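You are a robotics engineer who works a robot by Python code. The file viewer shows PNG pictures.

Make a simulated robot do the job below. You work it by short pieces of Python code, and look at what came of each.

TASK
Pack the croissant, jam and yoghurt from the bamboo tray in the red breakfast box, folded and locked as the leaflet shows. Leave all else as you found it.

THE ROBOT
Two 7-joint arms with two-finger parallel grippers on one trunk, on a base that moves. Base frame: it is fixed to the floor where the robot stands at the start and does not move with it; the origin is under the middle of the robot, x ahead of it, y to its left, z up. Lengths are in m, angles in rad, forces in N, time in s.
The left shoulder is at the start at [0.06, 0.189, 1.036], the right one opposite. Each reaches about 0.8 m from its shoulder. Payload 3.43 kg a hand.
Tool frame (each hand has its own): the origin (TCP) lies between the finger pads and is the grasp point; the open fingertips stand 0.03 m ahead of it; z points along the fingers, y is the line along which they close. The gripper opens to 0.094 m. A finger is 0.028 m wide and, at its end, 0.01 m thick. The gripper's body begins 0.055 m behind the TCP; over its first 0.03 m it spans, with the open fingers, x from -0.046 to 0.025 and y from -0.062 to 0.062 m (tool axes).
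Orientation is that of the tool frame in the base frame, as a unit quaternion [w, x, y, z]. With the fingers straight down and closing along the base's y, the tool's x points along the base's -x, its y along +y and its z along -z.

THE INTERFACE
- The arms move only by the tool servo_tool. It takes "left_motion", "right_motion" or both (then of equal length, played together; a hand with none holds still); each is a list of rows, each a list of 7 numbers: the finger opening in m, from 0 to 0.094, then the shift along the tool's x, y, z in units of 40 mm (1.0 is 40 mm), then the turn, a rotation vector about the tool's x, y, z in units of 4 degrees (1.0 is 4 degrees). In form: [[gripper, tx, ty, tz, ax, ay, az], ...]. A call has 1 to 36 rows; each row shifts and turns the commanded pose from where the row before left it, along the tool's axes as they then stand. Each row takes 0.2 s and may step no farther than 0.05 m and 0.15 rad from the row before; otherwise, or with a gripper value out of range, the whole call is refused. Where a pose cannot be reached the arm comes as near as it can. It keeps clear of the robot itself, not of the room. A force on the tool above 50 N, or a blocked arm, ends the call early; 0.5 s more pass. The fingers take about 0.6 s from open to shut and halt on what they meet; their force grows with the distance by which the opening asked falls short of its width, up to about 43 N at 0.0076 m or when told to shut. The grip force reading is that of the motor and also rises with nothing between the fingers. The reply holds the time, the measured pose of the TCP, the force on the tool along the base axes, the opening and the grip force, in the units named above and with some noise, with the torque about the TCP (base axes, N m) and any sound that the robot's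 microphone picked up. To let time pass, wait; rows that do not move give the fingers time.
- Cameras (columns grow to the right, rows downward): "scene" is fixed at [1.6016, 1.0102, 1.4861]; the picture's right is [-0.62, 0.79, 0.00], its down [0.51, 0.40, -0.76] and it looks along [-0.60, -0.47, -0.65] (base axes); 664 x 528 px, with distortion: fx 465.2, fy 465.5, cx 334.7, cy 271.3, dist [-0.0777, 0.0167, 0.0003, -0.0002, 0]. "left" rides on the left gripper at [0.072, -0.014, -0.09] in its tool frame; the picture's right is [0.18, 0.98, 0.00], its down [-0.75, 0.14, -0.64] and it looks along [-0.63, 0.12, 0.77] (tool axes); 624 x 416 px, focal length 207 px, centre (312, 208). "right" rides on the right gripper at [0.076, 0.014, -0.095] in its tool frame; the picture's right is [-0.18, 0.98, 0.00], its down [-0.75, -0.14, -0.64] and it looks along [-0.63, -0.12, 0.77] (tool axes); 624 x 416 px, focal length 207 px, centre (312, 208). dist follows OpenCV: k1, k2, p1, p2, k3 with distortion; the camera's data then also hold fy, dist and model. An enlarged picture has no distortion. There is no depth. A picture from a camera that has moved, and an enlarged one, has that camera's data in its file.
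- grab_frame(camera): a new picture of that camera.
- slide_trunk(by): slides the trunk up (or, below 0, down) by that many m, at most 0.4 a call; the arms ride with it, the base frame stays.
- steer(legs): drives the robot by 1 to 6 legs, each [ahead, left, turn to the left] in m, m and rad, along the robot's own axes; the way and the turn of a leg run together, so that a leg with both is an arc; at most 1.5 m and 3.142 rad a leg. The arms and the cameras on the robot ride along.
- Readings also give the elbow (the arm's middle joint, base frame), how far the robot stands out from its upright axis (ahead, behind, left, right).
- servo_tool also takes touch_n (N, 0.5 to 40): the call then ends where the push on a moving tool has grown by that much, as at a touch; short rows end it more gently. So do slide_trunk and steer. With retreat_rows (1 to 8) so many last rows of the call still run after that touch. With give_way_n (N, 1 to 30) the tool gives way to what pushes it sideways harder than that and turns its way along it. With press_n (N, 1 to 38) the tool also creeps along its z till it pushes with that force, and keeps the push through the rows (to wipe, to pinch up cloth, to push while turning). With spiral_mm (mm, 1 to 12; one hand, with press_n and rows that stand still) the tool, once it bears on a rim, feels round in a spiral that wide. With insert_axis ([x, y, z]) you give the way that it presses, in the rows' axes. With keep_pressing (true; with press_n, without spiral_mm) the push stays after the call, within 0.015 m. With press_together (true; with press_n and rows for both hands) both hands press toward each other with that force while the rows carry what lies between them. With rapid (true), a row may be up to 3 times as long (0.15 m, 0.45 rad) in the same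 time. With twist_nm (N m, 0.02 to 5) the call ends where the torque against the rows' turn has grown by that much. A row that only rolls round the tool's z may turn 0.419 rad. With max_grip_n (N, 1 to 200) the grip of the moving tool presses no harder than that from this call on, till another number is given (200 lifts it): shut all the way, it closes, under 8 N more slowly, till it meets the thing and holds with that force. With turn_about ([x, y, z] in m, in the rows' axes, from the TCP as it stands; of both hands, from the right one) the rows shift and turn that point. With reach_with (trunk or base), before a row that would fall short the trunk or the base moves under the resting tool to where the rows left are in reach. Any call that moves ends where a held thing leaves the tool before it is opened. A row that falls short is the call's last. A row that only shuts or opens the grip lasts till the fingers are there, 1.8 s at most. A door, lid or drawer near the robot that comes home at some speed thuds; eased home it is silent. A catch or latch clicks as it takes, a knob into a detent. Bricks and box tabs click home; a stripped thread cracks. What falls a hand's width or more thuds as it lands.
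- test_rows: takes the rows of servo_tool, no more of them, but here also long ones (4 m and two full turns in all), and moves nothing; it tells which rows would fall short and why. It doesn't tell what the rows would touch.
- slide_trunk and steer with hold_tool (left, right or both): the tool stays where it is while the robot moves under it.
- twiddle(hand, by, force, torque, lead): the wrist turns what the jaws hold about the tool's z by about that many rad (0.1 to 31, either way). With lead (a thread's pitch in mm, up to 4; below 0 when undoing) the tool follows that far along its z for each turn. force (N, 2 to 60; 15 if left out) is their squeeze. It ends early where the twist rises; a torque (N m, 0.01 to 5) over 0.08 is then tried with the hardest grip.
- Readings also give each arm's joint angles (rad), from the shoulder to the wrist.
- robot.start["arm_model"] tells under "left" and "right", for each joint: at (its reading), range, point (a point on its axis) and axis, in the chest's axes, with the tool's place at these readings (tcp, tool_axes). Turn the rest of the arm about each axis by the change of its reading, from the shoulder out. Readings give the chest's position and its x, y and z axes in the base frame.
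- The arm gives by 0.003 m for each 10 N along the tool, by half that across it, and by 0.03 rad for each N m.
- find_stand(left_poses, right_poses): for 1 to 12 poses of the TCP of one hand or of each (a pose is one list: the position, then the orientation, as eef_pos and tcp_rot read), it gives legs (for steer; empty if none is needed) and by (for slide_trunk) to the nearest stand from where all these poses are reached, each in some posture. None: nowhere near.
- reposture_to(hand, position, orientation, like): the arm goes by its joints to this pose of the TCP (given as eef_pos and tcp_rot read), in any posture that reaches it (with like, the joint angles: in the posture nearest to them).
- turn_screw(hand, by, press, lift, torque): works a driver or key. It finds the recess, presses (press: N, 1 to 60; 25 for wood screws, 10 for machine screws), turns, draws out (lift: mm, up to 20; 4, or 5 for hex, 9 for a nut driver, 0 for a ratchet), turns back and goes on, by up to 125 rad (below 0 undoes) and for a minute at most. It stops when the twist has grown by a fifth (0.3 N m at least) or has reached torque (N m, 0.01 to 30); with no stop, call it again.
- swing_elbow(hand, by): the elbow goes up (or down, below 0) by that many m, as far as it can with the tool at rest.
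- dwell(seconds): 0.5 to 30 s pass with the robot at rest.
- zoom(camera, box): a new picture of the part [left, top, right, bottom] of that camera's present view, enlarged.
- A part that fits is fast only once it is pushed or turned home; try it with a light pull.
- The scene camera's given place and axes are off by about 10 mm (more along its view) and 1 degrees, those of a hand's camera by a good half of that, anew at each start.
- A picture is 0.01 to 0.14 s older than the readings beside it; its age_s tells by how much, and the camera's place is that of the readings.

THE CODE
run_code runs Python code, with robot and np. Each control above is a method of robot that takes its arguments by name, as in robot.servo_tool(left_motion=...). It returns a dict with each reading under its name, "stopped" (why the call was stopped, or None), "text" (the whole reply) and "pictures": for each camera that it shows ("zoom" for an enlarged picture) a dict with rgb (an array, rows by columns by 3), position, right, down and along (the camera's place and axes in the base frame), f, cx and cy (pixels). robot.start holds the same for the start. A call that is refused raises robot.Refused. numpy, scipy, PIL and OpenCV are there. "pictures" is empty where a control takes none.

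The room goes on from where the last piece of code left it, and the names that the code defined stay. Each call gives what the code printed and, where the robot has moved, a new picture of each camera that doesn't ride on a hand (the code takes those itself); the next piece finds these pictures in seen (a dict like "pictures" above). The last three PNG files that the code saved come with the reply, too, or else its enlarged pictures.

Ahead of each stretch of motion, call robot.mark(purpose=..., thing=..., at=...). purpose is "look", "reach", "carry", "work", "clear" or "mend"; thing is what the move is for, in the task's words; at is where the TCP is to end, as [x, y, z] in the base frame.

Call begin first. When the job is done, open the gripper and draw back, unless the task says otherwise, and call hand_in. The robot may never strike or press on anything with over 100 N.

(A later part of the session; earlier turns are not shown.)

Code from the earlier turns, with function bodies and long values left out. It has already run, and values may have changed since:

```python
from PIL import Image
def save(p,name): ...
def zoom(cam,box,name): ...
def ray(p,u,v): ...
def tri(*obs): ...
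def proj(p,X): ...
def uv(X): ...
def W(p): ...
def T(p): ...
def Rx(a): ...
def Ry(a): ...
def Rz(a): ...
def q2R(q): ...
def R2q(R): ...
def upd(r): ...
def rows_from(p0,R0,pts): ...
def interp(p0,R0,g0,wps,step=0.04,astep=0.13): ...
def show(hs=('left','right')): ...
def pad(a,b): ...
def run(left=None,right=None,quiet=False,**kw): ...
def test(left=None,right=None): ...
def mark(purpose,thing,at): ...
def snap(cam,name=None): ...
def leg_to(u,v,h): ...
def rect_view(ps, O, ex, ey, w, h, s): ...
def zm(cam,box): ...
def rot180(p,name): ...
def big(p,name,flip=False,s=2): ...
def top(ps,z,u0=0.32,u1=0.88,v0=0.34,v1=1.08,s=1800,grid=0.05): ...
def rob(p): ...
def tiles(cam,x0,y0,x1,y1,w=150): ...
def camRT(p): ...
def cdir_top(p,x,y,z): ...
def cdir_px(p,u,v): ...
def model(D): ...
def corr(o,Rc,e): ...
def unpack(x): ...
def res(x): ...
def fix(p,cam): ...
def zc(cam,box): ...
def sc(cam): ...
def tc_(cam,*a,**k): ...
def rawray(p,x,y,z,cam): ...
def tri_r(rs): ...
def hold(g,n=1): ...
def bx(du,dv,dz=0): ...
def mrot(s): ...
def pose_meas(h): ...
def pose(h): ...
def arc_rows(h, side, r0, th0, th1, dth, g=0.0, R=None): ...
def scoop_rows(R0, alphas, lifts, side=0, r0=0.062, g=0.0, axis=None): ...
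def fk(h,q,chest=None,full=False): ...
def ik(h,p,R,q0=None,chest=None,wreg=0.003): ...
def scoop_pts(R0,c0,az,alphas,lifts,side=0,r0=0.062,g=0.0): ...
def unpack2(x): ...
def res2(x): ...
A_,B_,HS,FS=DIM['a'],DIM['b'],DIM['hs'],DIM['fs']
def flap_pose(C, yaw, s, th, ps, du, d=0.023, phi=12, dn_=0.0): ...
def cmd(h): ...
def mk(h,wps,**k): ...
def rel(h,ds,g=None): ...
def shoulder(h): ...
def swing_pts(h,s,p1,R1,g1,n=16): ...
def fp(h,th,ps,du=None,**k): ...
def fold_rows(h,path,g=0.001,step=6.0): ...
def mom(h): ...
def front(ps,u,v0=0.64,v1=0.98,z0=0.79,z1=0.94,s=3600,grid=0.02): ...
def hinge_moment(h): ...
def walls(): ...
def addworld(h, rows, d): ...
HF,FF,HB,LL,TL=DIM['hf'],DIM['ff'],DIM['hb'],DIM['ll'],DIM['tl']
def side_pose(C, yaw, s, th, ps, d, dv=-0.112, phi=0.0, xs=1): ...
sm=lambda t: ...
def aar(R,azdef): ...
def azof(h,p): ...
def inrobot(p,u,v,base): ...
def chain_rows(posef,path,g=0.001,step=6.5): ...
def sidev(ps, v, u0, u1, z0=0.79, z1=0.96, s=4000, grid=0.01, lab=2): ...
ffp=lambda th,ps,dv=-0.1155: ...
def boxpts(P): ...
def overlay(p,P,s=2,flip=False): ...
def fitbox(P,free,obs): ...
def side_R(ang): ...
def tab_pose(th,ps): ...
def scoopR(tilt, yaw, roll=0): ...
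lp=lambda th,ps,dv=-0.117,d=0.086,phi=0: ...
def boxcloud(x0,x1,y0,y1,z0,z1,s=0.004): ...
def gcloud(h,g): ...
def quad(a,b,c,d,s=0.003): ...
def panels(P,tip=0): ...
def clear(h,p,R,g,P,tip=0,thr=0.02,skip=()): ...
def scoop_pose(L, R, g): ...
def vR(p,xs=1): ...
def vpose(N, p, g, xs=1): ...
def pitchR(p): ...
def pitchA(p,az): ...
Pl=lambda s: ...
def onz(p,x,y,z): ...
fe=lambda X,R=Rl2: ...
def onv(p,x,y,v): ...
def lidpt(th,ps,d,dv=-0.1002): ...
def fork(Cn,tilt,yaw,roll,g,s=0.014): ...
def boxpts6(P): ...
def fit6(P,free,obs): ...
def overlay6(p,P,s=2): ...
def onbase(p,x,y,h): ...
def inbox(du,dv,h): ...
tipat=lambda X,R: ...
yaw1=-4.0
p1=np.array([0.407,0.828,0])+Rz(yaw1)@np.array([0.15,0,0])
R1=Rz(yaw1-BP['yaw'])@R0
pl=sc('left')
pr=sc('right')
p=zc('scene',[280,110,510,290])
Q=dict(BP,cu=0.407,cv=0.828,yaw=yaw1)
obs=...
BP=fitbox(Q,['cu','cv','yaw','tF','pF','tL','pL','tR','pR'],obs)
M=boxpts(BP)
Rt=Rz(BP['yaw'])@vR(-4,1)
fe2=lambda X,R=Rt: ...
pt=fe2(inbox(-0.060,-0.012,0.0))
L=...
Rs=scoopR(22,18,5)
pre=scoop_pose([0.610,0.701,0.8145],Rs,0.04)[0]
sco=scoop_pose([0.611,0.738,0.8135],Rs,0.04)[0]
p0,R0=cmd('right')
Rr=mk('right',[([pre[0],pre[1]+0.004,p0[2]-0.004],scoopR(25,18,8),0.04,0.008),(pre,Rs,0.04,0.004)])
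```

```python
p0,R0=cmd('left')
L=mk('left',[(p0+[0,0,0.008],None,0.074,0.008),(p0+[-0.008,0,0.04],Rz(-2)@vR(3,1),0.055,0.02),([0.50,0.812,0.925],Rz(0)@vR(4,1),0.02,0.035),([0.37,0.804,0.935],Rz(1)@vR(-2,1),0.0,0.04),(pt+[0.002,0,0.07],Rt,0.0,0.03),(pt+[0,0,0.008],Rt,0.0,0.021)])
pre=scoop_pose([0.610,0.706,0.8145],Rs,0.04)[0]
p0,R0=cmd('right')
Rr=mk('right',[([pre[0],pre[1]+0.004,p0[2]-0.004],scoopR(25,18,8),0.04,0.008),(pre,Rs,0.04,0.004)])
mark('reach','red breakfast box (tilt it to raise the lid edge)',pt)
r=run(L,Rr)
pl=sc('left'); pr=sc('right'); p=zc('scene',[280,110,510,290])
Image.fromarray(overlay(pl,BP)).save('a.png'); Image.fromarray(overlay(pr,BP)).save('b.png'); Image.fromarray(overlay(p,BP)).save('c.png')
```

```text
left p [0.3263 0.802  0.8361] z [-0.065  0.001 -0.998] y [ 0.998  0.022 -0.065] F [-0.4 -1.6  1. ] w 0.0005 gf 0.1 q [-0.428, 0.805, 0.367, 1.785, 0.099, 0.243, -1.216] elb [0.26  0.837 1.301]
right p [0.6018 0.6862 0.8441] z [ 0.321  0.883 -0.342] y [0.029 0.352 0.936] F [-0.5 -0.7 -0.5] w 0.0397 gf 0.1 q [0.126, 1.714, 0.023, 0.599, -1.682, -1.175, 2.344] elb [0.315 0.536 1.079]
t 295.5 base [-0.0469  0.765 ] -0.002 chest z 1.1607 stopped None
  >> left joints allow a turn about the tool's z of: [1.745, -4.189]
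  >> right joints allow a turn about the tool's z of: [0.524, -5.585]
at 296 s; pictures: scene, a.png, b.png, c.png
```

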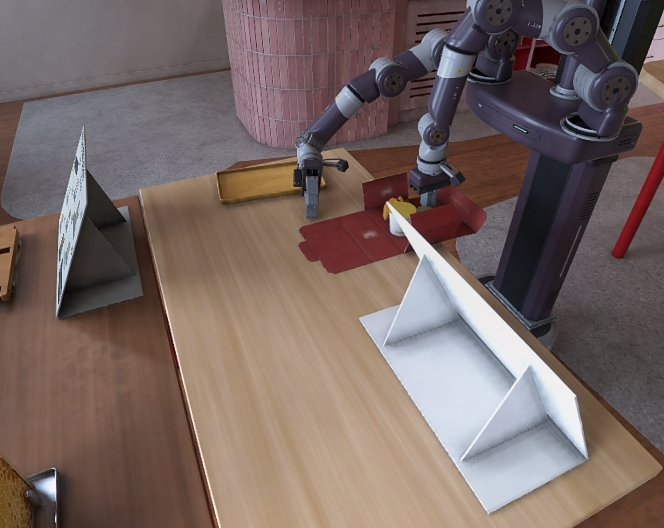

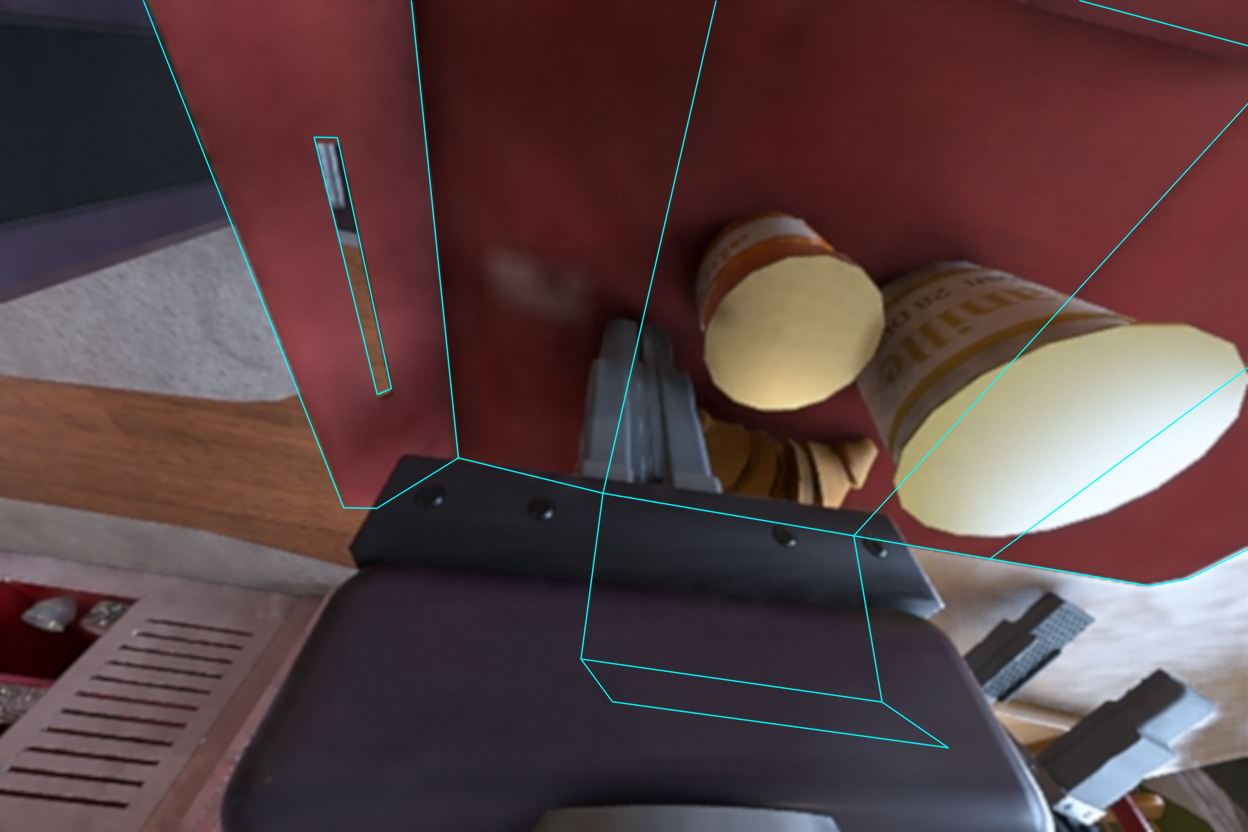

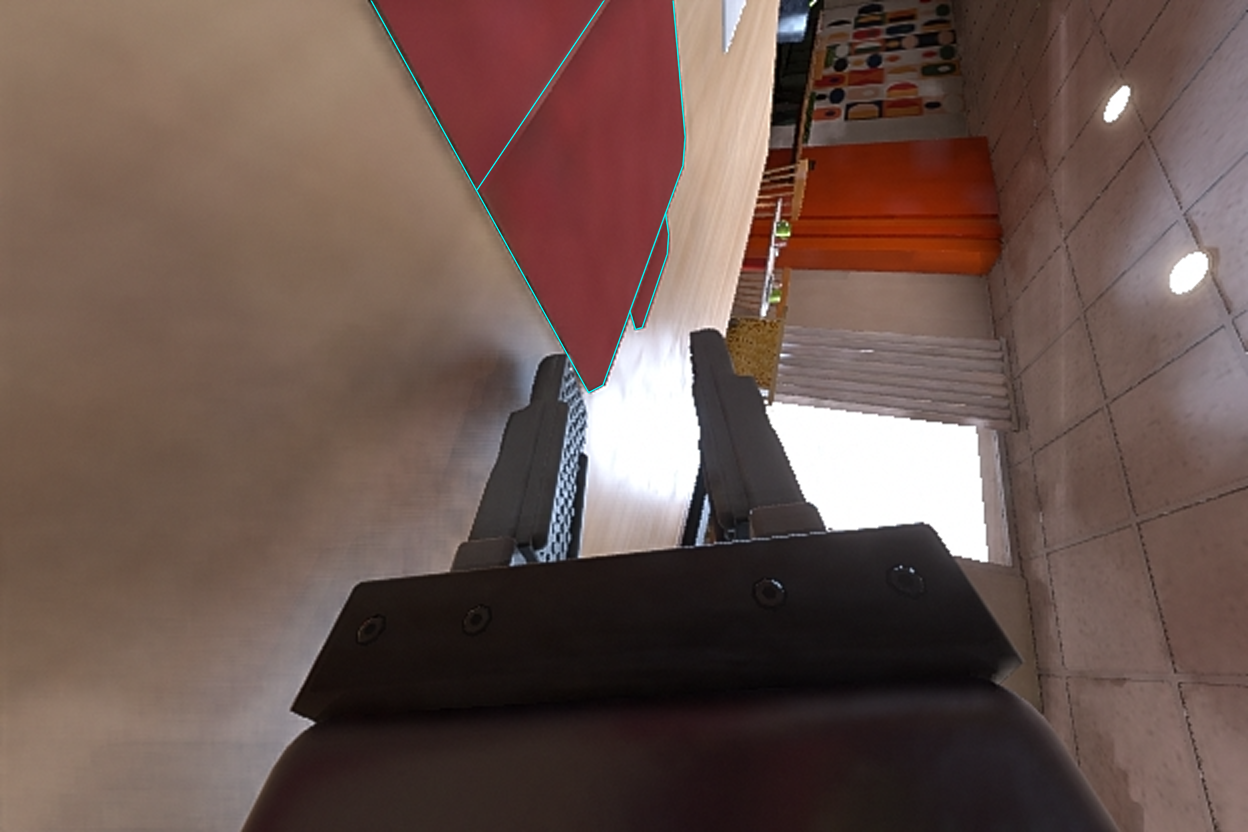

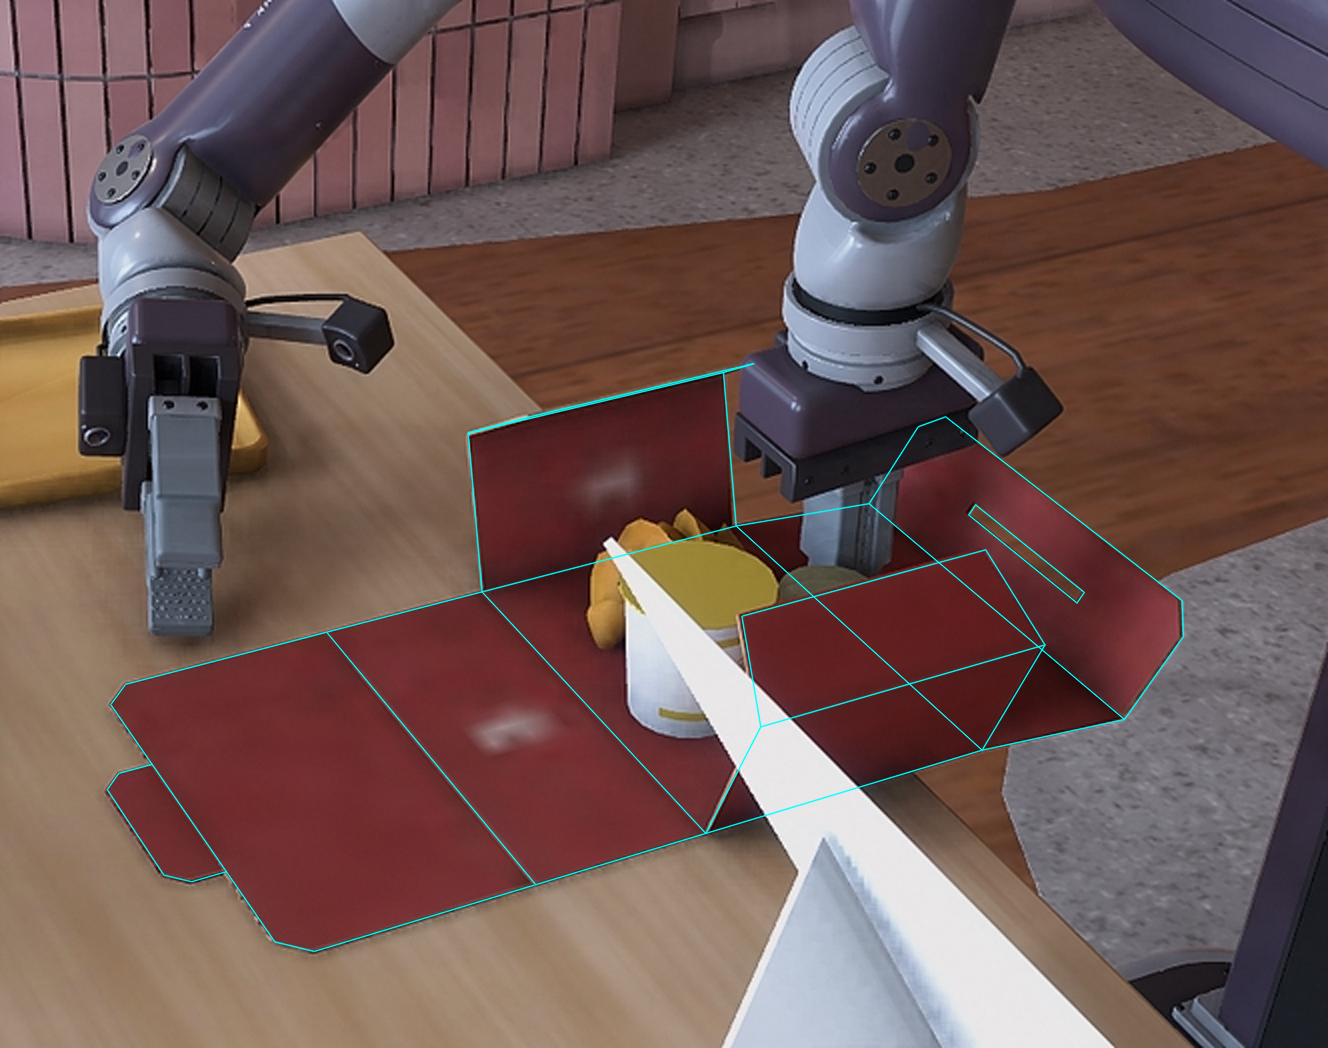

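```python
mark('work','red breakfast box (tilt it to raise the lid edge)',pt-[0,0,0.003])
r=run(rel('left',[[0,0,-x] for x in(0.002,0.0035,0.005,0.0065)]))
pr=sc('right'); p=zc('scene',[280,110,510,290])
def tipP(t): 
    c=np.array([0.361,0,0.8]); C=c+Ry(-t)@(np.array([BP['cu'],BP['cv'],0.8012])-c); return dict(BP,cu=C[0],cv=C[1],cz=C[2],tip=t)
Image.fromarray(overlay6(pr,tipP(5.5))).save('b.png'); Image.fromarray(overlay6(p,tipP(5.5))).save('c.png')
```

```text
left p [0.3263 0.8029 0.8329] z [-0.063  0.003 -0.998] y [ 0.998  0.022 -0.063] F [-0.4  0.3  6.5] w 0.0005 gf 0.2 q [-0.428, 0.817, 0.37, 1.777, 0.101, 0.236, -1.218] elb [0.262 0.834 1.296]
t 296.6 base [-0.0469  0.765 ] -0.001 chest z 1.1608 stopped None
  >> left joints allow a turn about the tool's z of: [1.745, -4.189]
at 297 s; pictures: scene, b.png, c.png
```

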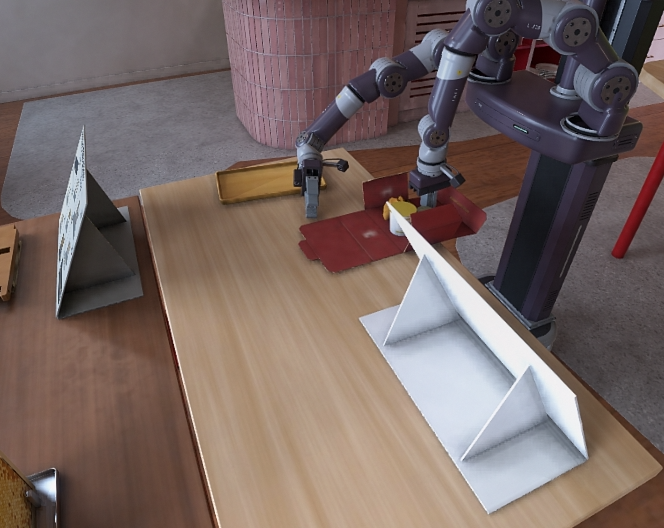

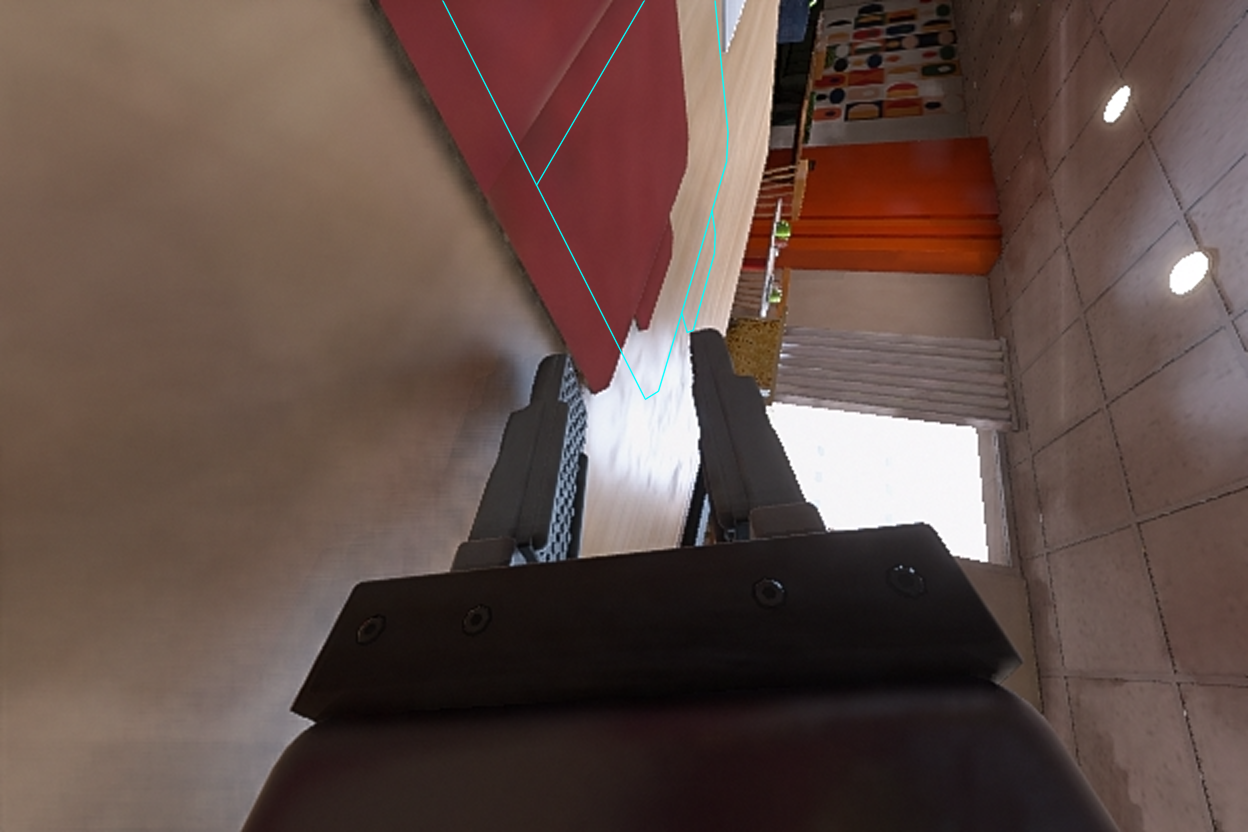

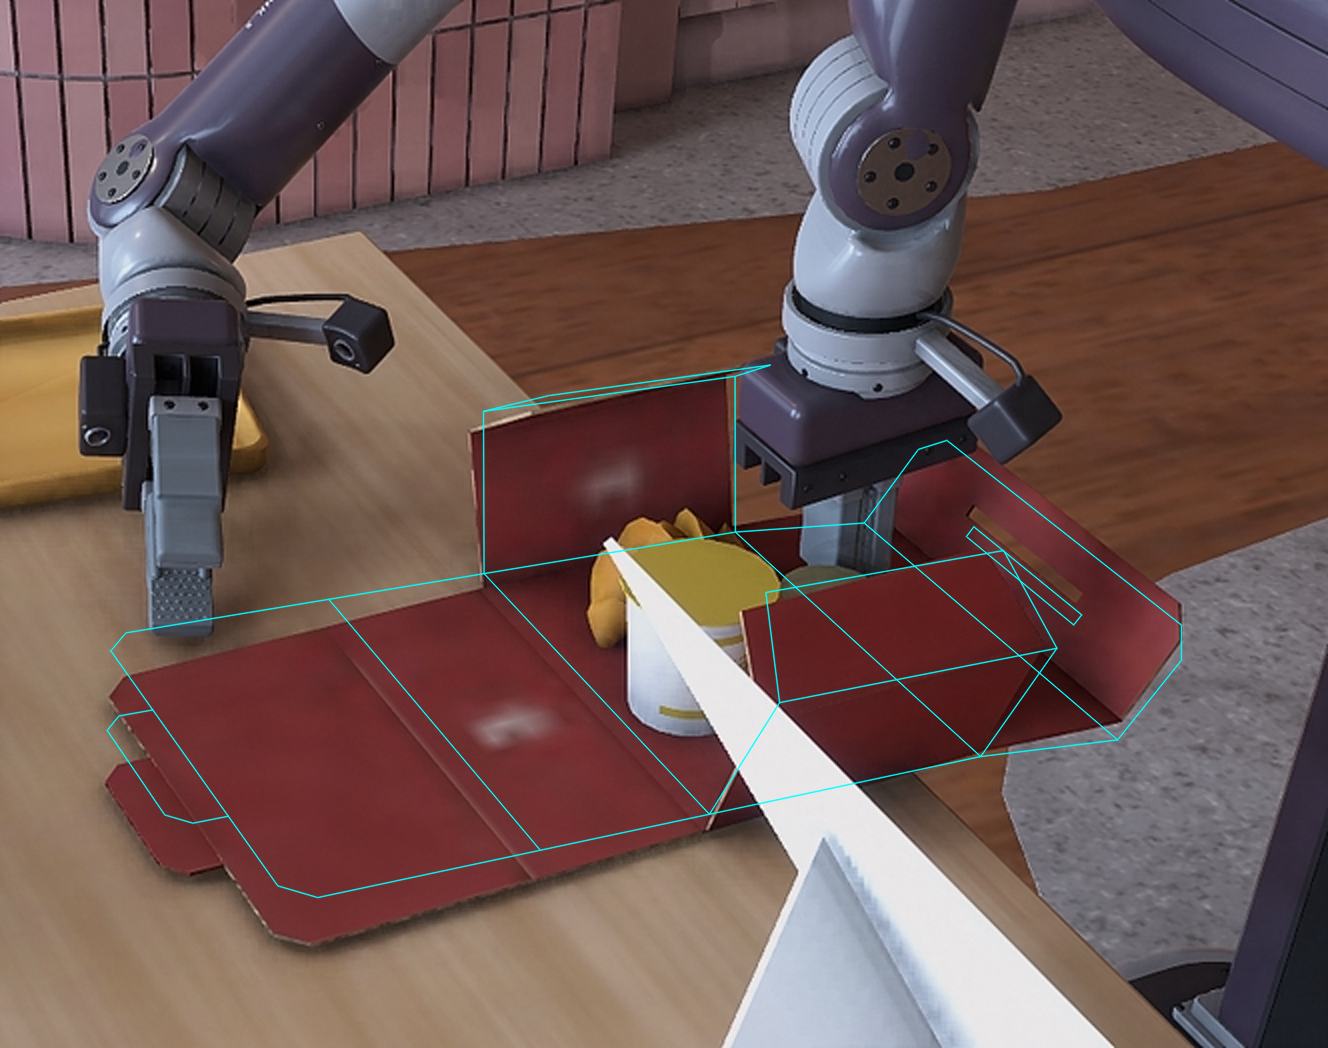

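```python
r=run(rel('left',[[0,0,-x] for x in(0.0008,0.0016,0.0023)]))
pr=sc('right'); p=zc('scene',[280,110,510,290])
Image.fromarray(overlay6(pr,tipP(5.5))).save('b.png'); Image.fromarray(overlay6(p,tipP(5.5))).save('c.png')
```

```text
left p [0.3263 0.8023 0.8298] z [-0.064  0.003 -0.998] y [ 0.998  0.022 -0.064] F [-1.2 -0.3  6.1] w 0.0001 gf 0.0 q [-0.426, 0.82, 0.372, 1.773, 0.106, 0.234, -1.225] elb [0.263 0.837 1.297]
t 297.5 base [-0.0469  0.765 ] -0.002 chest z 1.1599 stopped None
  >> left joints allow a turn about the tool's z of: [1.745, -4.189]
at 298 s; pictures: scene, b.png, c.png
```

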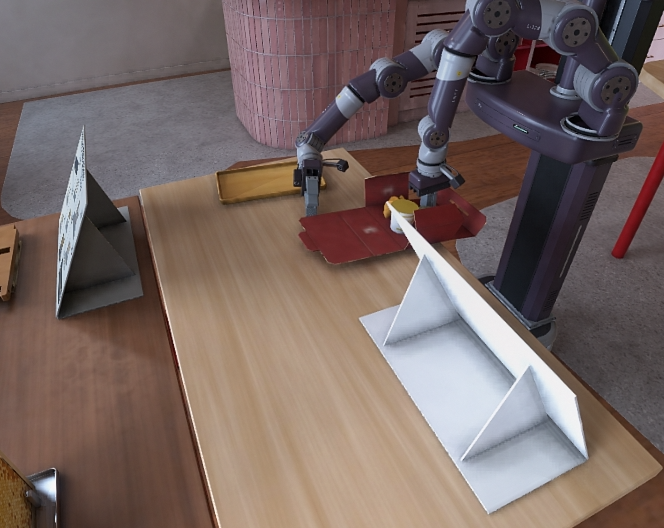

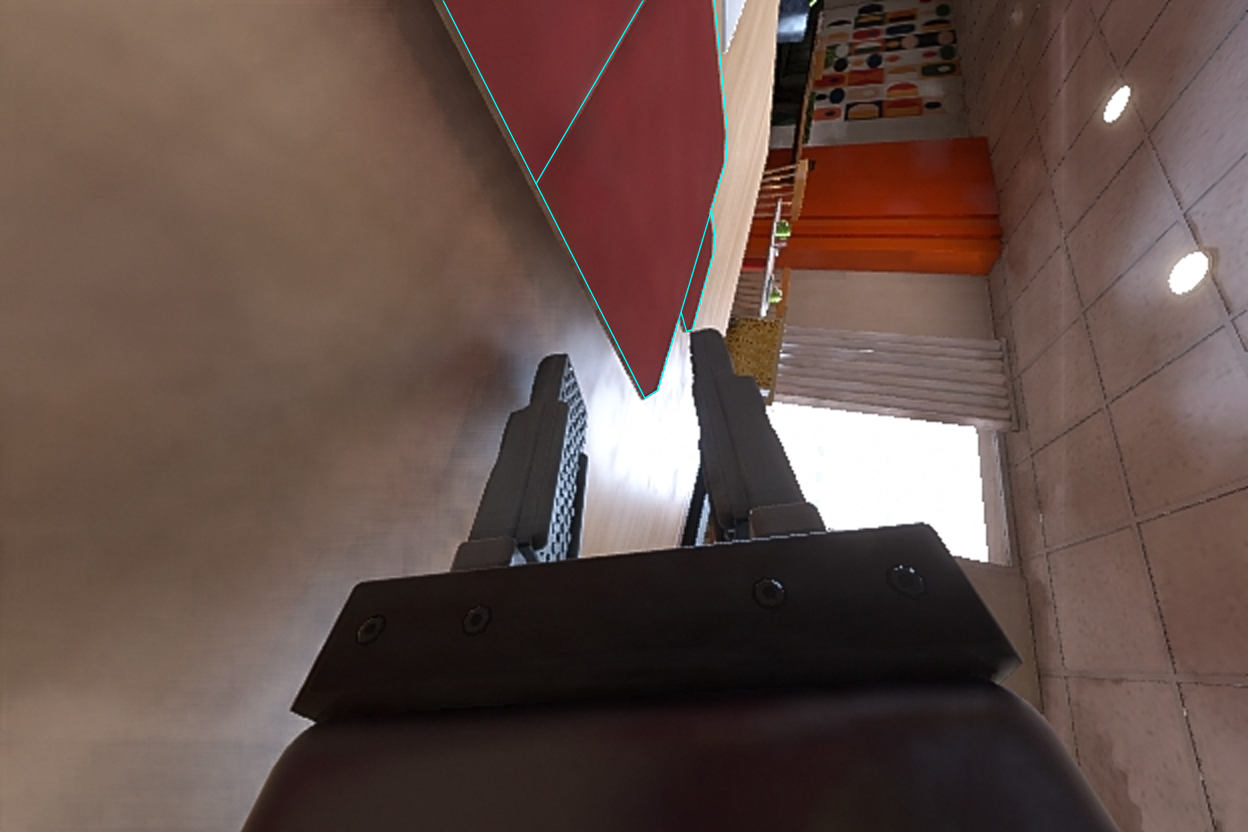

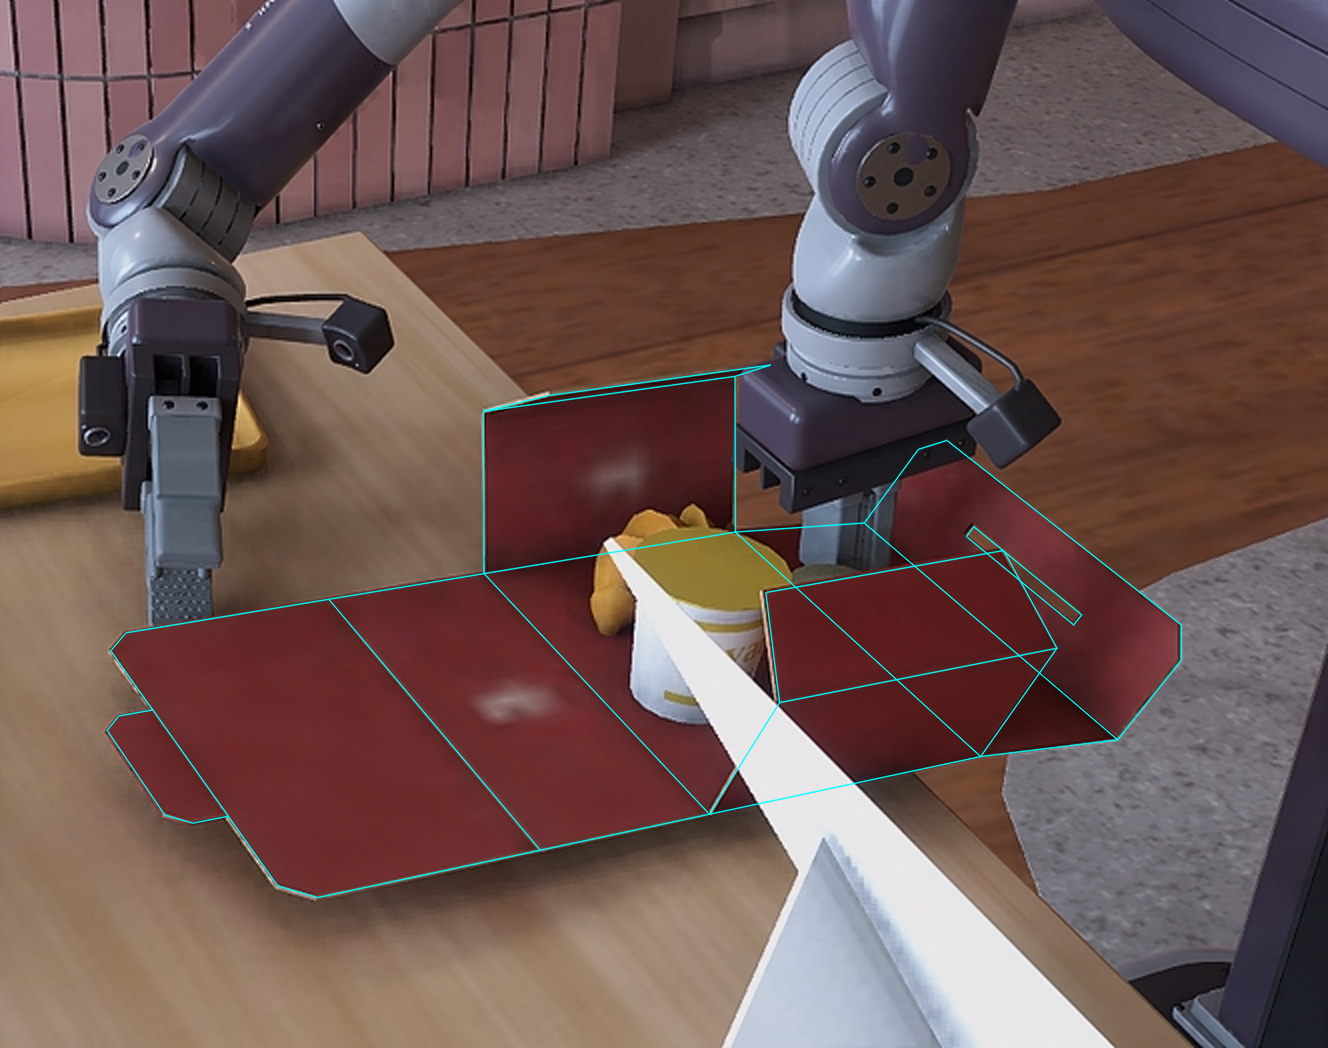

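```python
sco=scoop_pose([0.613,0.742,0.8132],Rs,0.04)[0]
print(clear('right',sco,Rs,0.04,BP,5.5,0.025))
mark('reach','lid of the red breakfast box',sco)
r=run(None,mk('right',[(sco,Rs,0.04,0.01)]))
Rh=Rz(BP['yaw'])@Rx(-3)@vR(10,1)
ph=tipat(inbox(0.058,-0.036,0.002),Rh)
p0,R0=cmd('left')
L=mk('left',[(p0+[0,0,0.007],None,0.0,0.0012),(p0+[0,0,0.03],None,0.0,0.012),([0.338,0.795,0.92],Rz(1.5)@Rx(-1)@vR(0,1),0.0,0.03),(ph+[-0.035,0.002,0.10],Rh,0.0,0.03),(ph+[-0.008,0,0.06],Rh,0.0,0.025),(ph+[-0.002,0,0.02],Rh,0.0,0.02)])
test(L)
mark('reach','base of the red breakfast box (hold it down)',ph)
r=run(L)
pl=sc('left'); pr=sc('right'); p=zc('scene',[280,110,510,290])
Q=dict(BP,tB=7,pB=1)
Image.fromarray(overlay(pl,Q)).save('a.png'); Image.fromarray(overlay(pr,Q)).save('b.png'); Image.fromarray(overlay(p,Q)).save('c.png')
```

```text
[('f+', 'lid', 0.0247), ('f-', 'table', 0.0027), ('f-', 'lid', 0.0021), ('body', 'table', 0.0127), ('cam', 'wallR', 0.0231), ('cam', 'flapR', 0.0231)]
right p [0.603  0.7222 0.8427] z [ 0.319  0.881 -0.349] y [0.033 0.357 0.933] F [ 0.  -0.2  0. ] w 0.0397 gf 0.0 q [0.058, 1.705, 0.028, 0.607, -1.642, -1.121, 2.347] elb [0.319 0.554 1.081]
t 298.8 base [-0.0469  0.765 ] -0.002 chest z 1.16 stopped None
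  >> right joints allow a turn about the tool's z of: [0.524, -5.585]
every row is in reach
left p [0.446  0.7849 0.8538] z [ 0.171 -0.049 -0.984] y [0.985 0.034 0.169] F [-0.   0.4  0.1] w 0.0002 gf 0.0 q [-0.375, 0.89, 0.286, 1.541, -0.077, 0.241, -1.091] elb [0.273 0.849 1.289]
t 303.1 base [-0.0469  0.765 ] -0.002 chest z 1.1604 stopped None
  >> left joints allow a turn about the tool's z of: [1.92, -4.014]
at 303 s; pictures: scene, a.png, b.png, c.png
```

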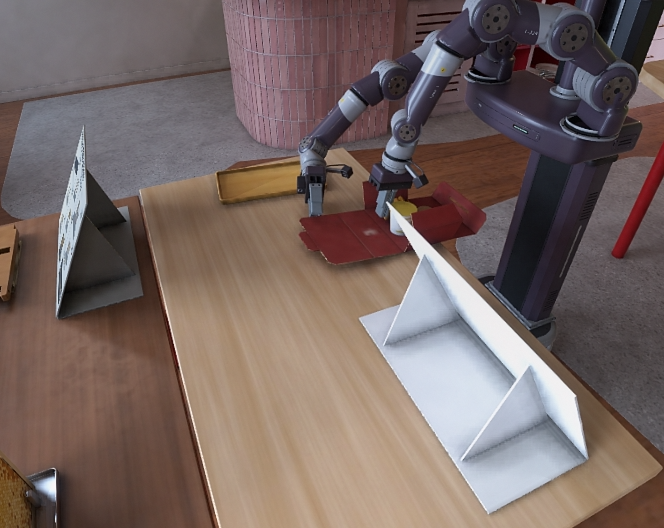

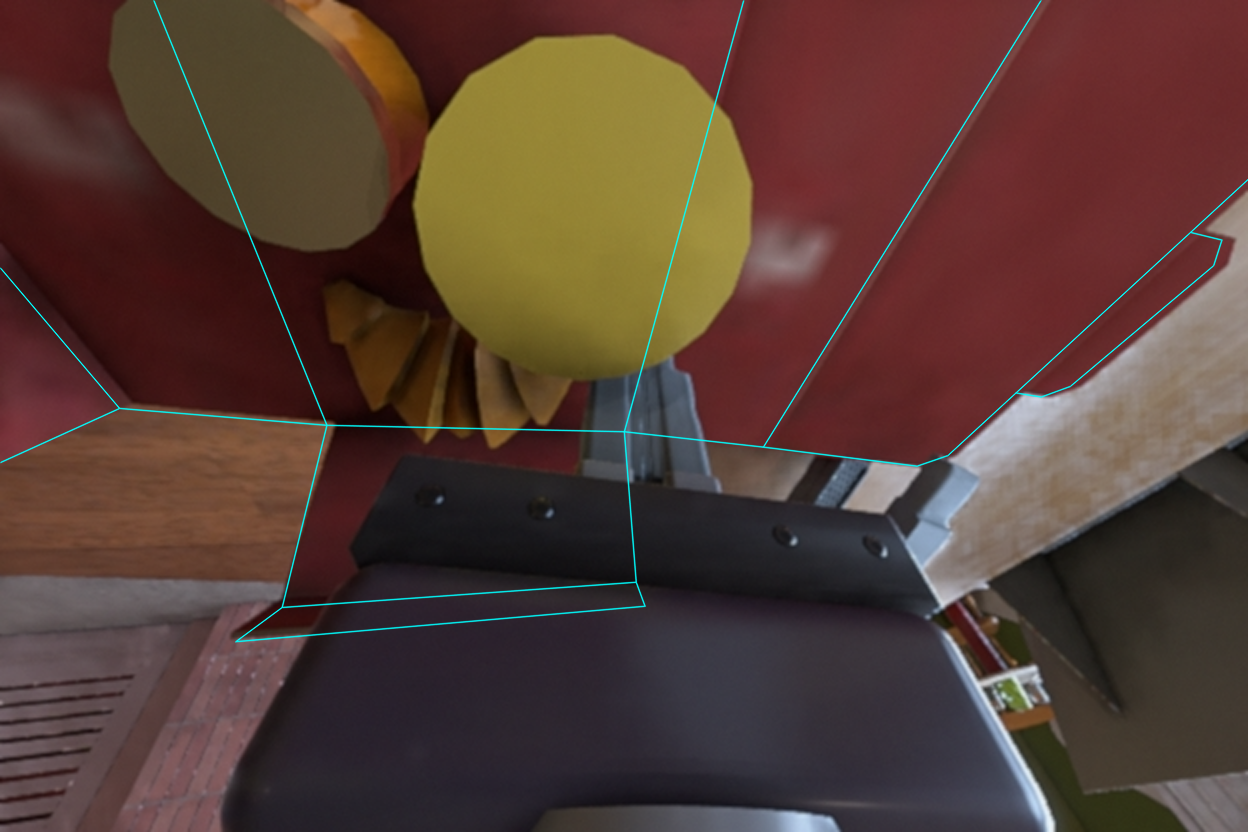

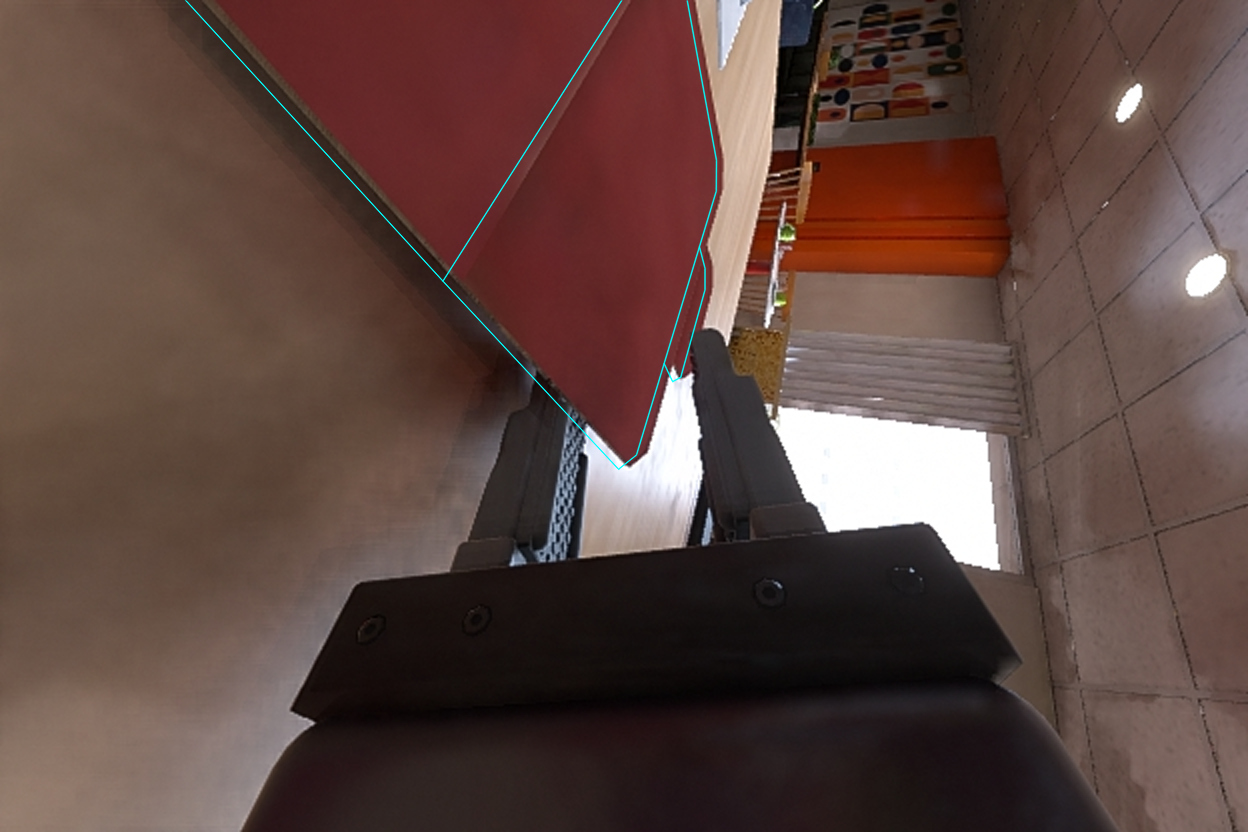

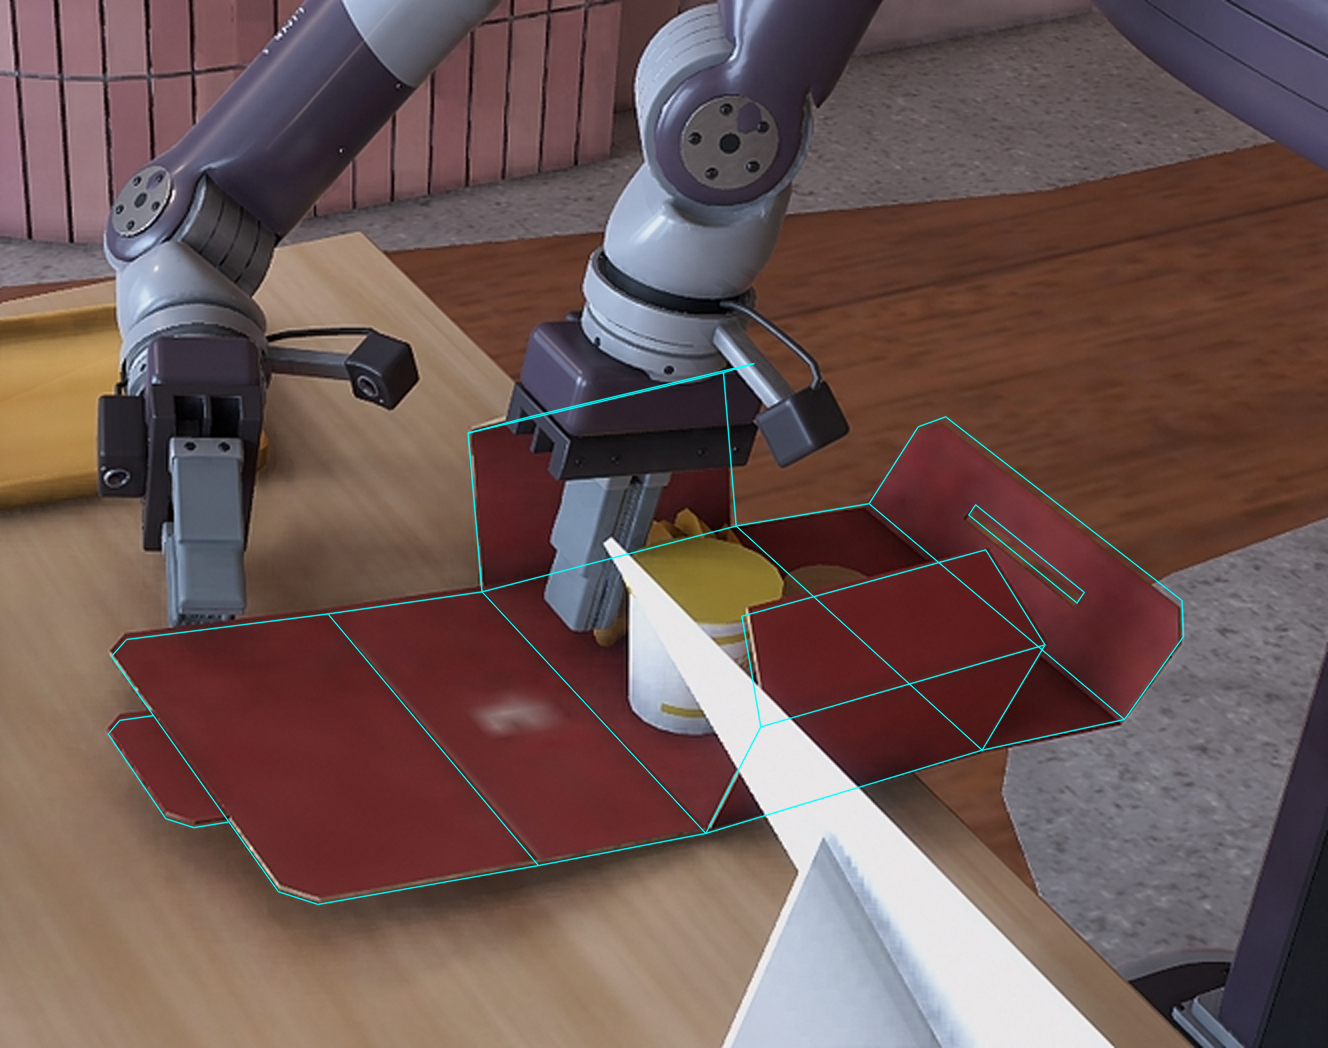

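```python
p0,R0=cmd('left')
mark('work','base of the red breakfast box (hold it down)',ph)
L=mk('left',[(ph+[0.0005,0,0.005],Rh,0.0,0.005),(ph+[0.001,0,-0.004],Rh,0.0,0.002)])
r=run(L,touch_n=6)
print(mom('left'))
def lidpt(th,ps,d,dv=-0.1002):
    e=lambda t:np.array([np.cos(np.radians(t)),0,np.sin(np.radians(t))])
    return np.array([BP['cu'],BP['cv'],0.8012])+Rz(BP['yaw'])@(np.array([A_,dv,0])+HB*e(th)+d*e(th+ps))
def fork(Cn,tilt,yaw,roll,g,s=0.014):
    R=Rz(BP['yaw'])@scoopR(tilt,yaw,roll); return np.array(Cn)+(s-0.03)*R[:,2]+g/2*R[:,1],R,g
pp,R=pose('right'); Cn=lidpt(7,1,0.06); print(Cn, R.T@(Cn-pp))
way=[fork(lidpt(ga-1.5,1.5,0.062),ti,ya,ga,g,s) for ga,ti,ya,g,s in[(16,22,16,0.04,0.021),(28,21,11,0.037,0.02),(40,18,6,0.032,0.019),(52,11,2,0.025,0.017),(64,0,0,0.014,0.015)]]
q=None
for (pp,R,g),ga in zip(way,[16,28,40,52,64]):
    q,e=ik('right',pp,R,q0=q); Q=dict(BP,tB=ga-1.5,pB=1.5)
    print(ga,pp.round(3),q.round(2),round(e,4),clear('right',pp,R,g,Q,0,0.025,skip=('lid',)),'| L',clear('left',ph,Rh,0.0,Q,0,0.015))
```

```text
left p [0.4515 0.7823 0.8343] z [ 0.174 -0.048 -0.984] y [0.984 0.033 0.172] F [-0.4  1.4  1.7] w 0.0002 gf 0.0 q [-0.377, 0.956, 0.288, 1.484, -0.084, 0.232, -1.084] elb [0.284 0.844 1.27 ]
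t 305.4 base [-0.0469  0.765 ] -0.002 chest z 1.1604 stopped stopped in row 9 (left hand): the force on the tool changed by as much as was asked; the commanded pose now lies on the row's line, as far along as the tool got
  >> left joints allow a turn about the tool's z of: [1.92, -4.014]
  >> stopped in row 9 (left hand): the force on the tool changed by as much as was asked; the commanded pose now lies on the row's line, as far along as the tool got
[ 0.07  0.06 -0.01]
[0.6058 0.722  0.8193] [-0.0001 -0.0202  0.0094]
16 [0.598 0.721 0.859] [ 0.07  1.62  0.11  0.66 -1.58 -1.17  2.09] 0.0001 [('f-', 'table', 0.0194), ('body', 'table', 0.0227), ('cam', 'wallR', 0.0139), ('cam', 'flapR', 0.0139)] | L [('f+', 'table', 0.0028), ('f+', 'back', 0.0037), ('f-', 'table', 0.001), ('f-', 'back', 0.0115), ('body', 'flapR', 0.0091)]
28 [0.583 0.719 0.884] [ 0.08  1.49  0.21  0.75 -1.55 -1.24  1.79] 0.0 [('cam', 'wallR', 0.0241), ('cam', 'flapR', 0.0242)] | L [('f+', 'table', 0.0028), ('f+', 'back', 0.0037), ('f-', 'table', 0.001), ('f-', 'back', 0.0115), ('body', 'flapR', 0.0091)]
40 [0.565 0.715 0.905] [ 0.1   1.41  0.28  0.79 -1.56 -1.34  1.54] 0.0 [] | L [('f+', 'table', 0.0028), ('f+', 'back', 0.0037), ('f-', 'table', 0.001), ('f-', 'back', 0.0115), ('body', 'flapR', 0.0091)]
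52 [0.544 0.71  0.921] [ 0.12  1.42  0.29  0.75 -1.61 -1.49  1.34] 0.0 [] | L [('f+', 'table', 0.0028), ('f+', 'back', 0.0036), ('f-', 'table', 0.001), ('f-', 'back', 0.0115), ('body', 'flapR', 0.0091)]
64 [0.525 0.705 0.931] [ 0.14  1.55  0.21  0.6  -1.69 -1.68  1.23] 0.0 [] | L [('f+', 'table', 0.0028), ('f+', 'back', 0.003), ('f-', 'table', 0.001), ('f-', 'back', 0.0115), ('body', 'flapR', 0.0091)]
at 305 s; pictures: scene
```

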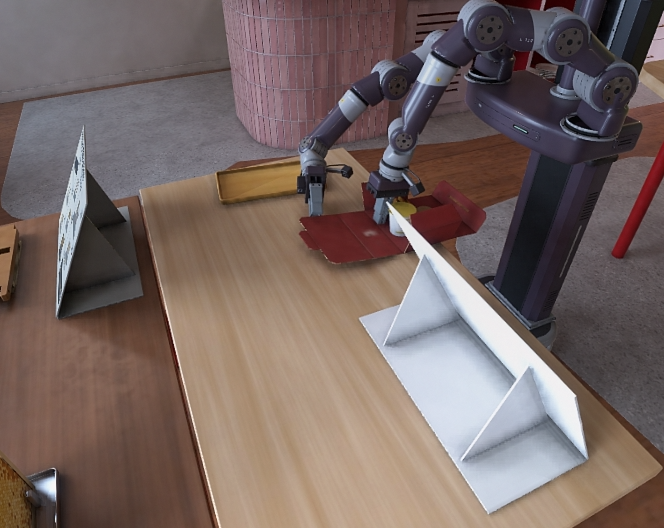

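```python
way=[fork(lidpt(ga-1.5,1.5,d),ti,ya,ga,g,s) for ga,ti,ya,g,s,d in[(16,22,15,0.04,0.021,0.063),(28,21,10,0.037,0.02,0.065),(40,18,6,0.032,0.019,0.067),(52,11,2,0.025,0.017,0.069),(64,0,0,0.014,0.015,0.070)]]
Rr=hold(0.04,2)+mk('right',way,step=0.011,astep=0.09)
L=rel('left',[[0,0,-0.0015],[0,0,-0.003]])
print(len(Rr)); test(L,Rr)
mark('work','back wall and lid of the red breakfast box (fold up)',way[-1][0])
r=run(L,Rr)
pl=sc('left'); pr=sc('right'); p=zc('scene',[290,110,520,290])
Q=dict(BP,tB=62.5,pB=1.5)
Image.fromarray(overlay(pl,Q)).save('a.png'); Image.fromarray(overlay(pr,Q)).save('b.png'); Image.fromarray(overlay(p,Q)).save('c.png')
```

```text
18
every row is in reach
left p [0.4506 0.7815 0.8338] z [ 0.182 -0.05  -0.982] y [0.983 0.034 0.181] F [0.3 0.4 7.3] w 0.0005 gf 0.0 q [-0.377, 0.955, 0.293, 1.489, -0.103, 0.216, -1.065] elb [0.284 0.844 1.27 ]
right p [0.5284 0.7027 0.9385] z [-0.027  1.    -0.004] y [-0.897 -0.022  0.442] F [ 0.2  0.2 -1.9] w 0.0154 gf 0.8 q [0.138, 1.541, 0.197, 0.607, -1.688, -1.684, 1.243] elb [0.319 0.53  1.106]
t 309.5 base [-0.0469  0.765 ] -0.002 chest z 1.1597 stopped None
  >> left joints allow a turn about the tool's z of: [1.92, -4.014]
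  >> right joints allow a turn about the tool's z of: [1.745, -4.363]
at 309 s; pictures: scene, a.png, b.png, c.png
```

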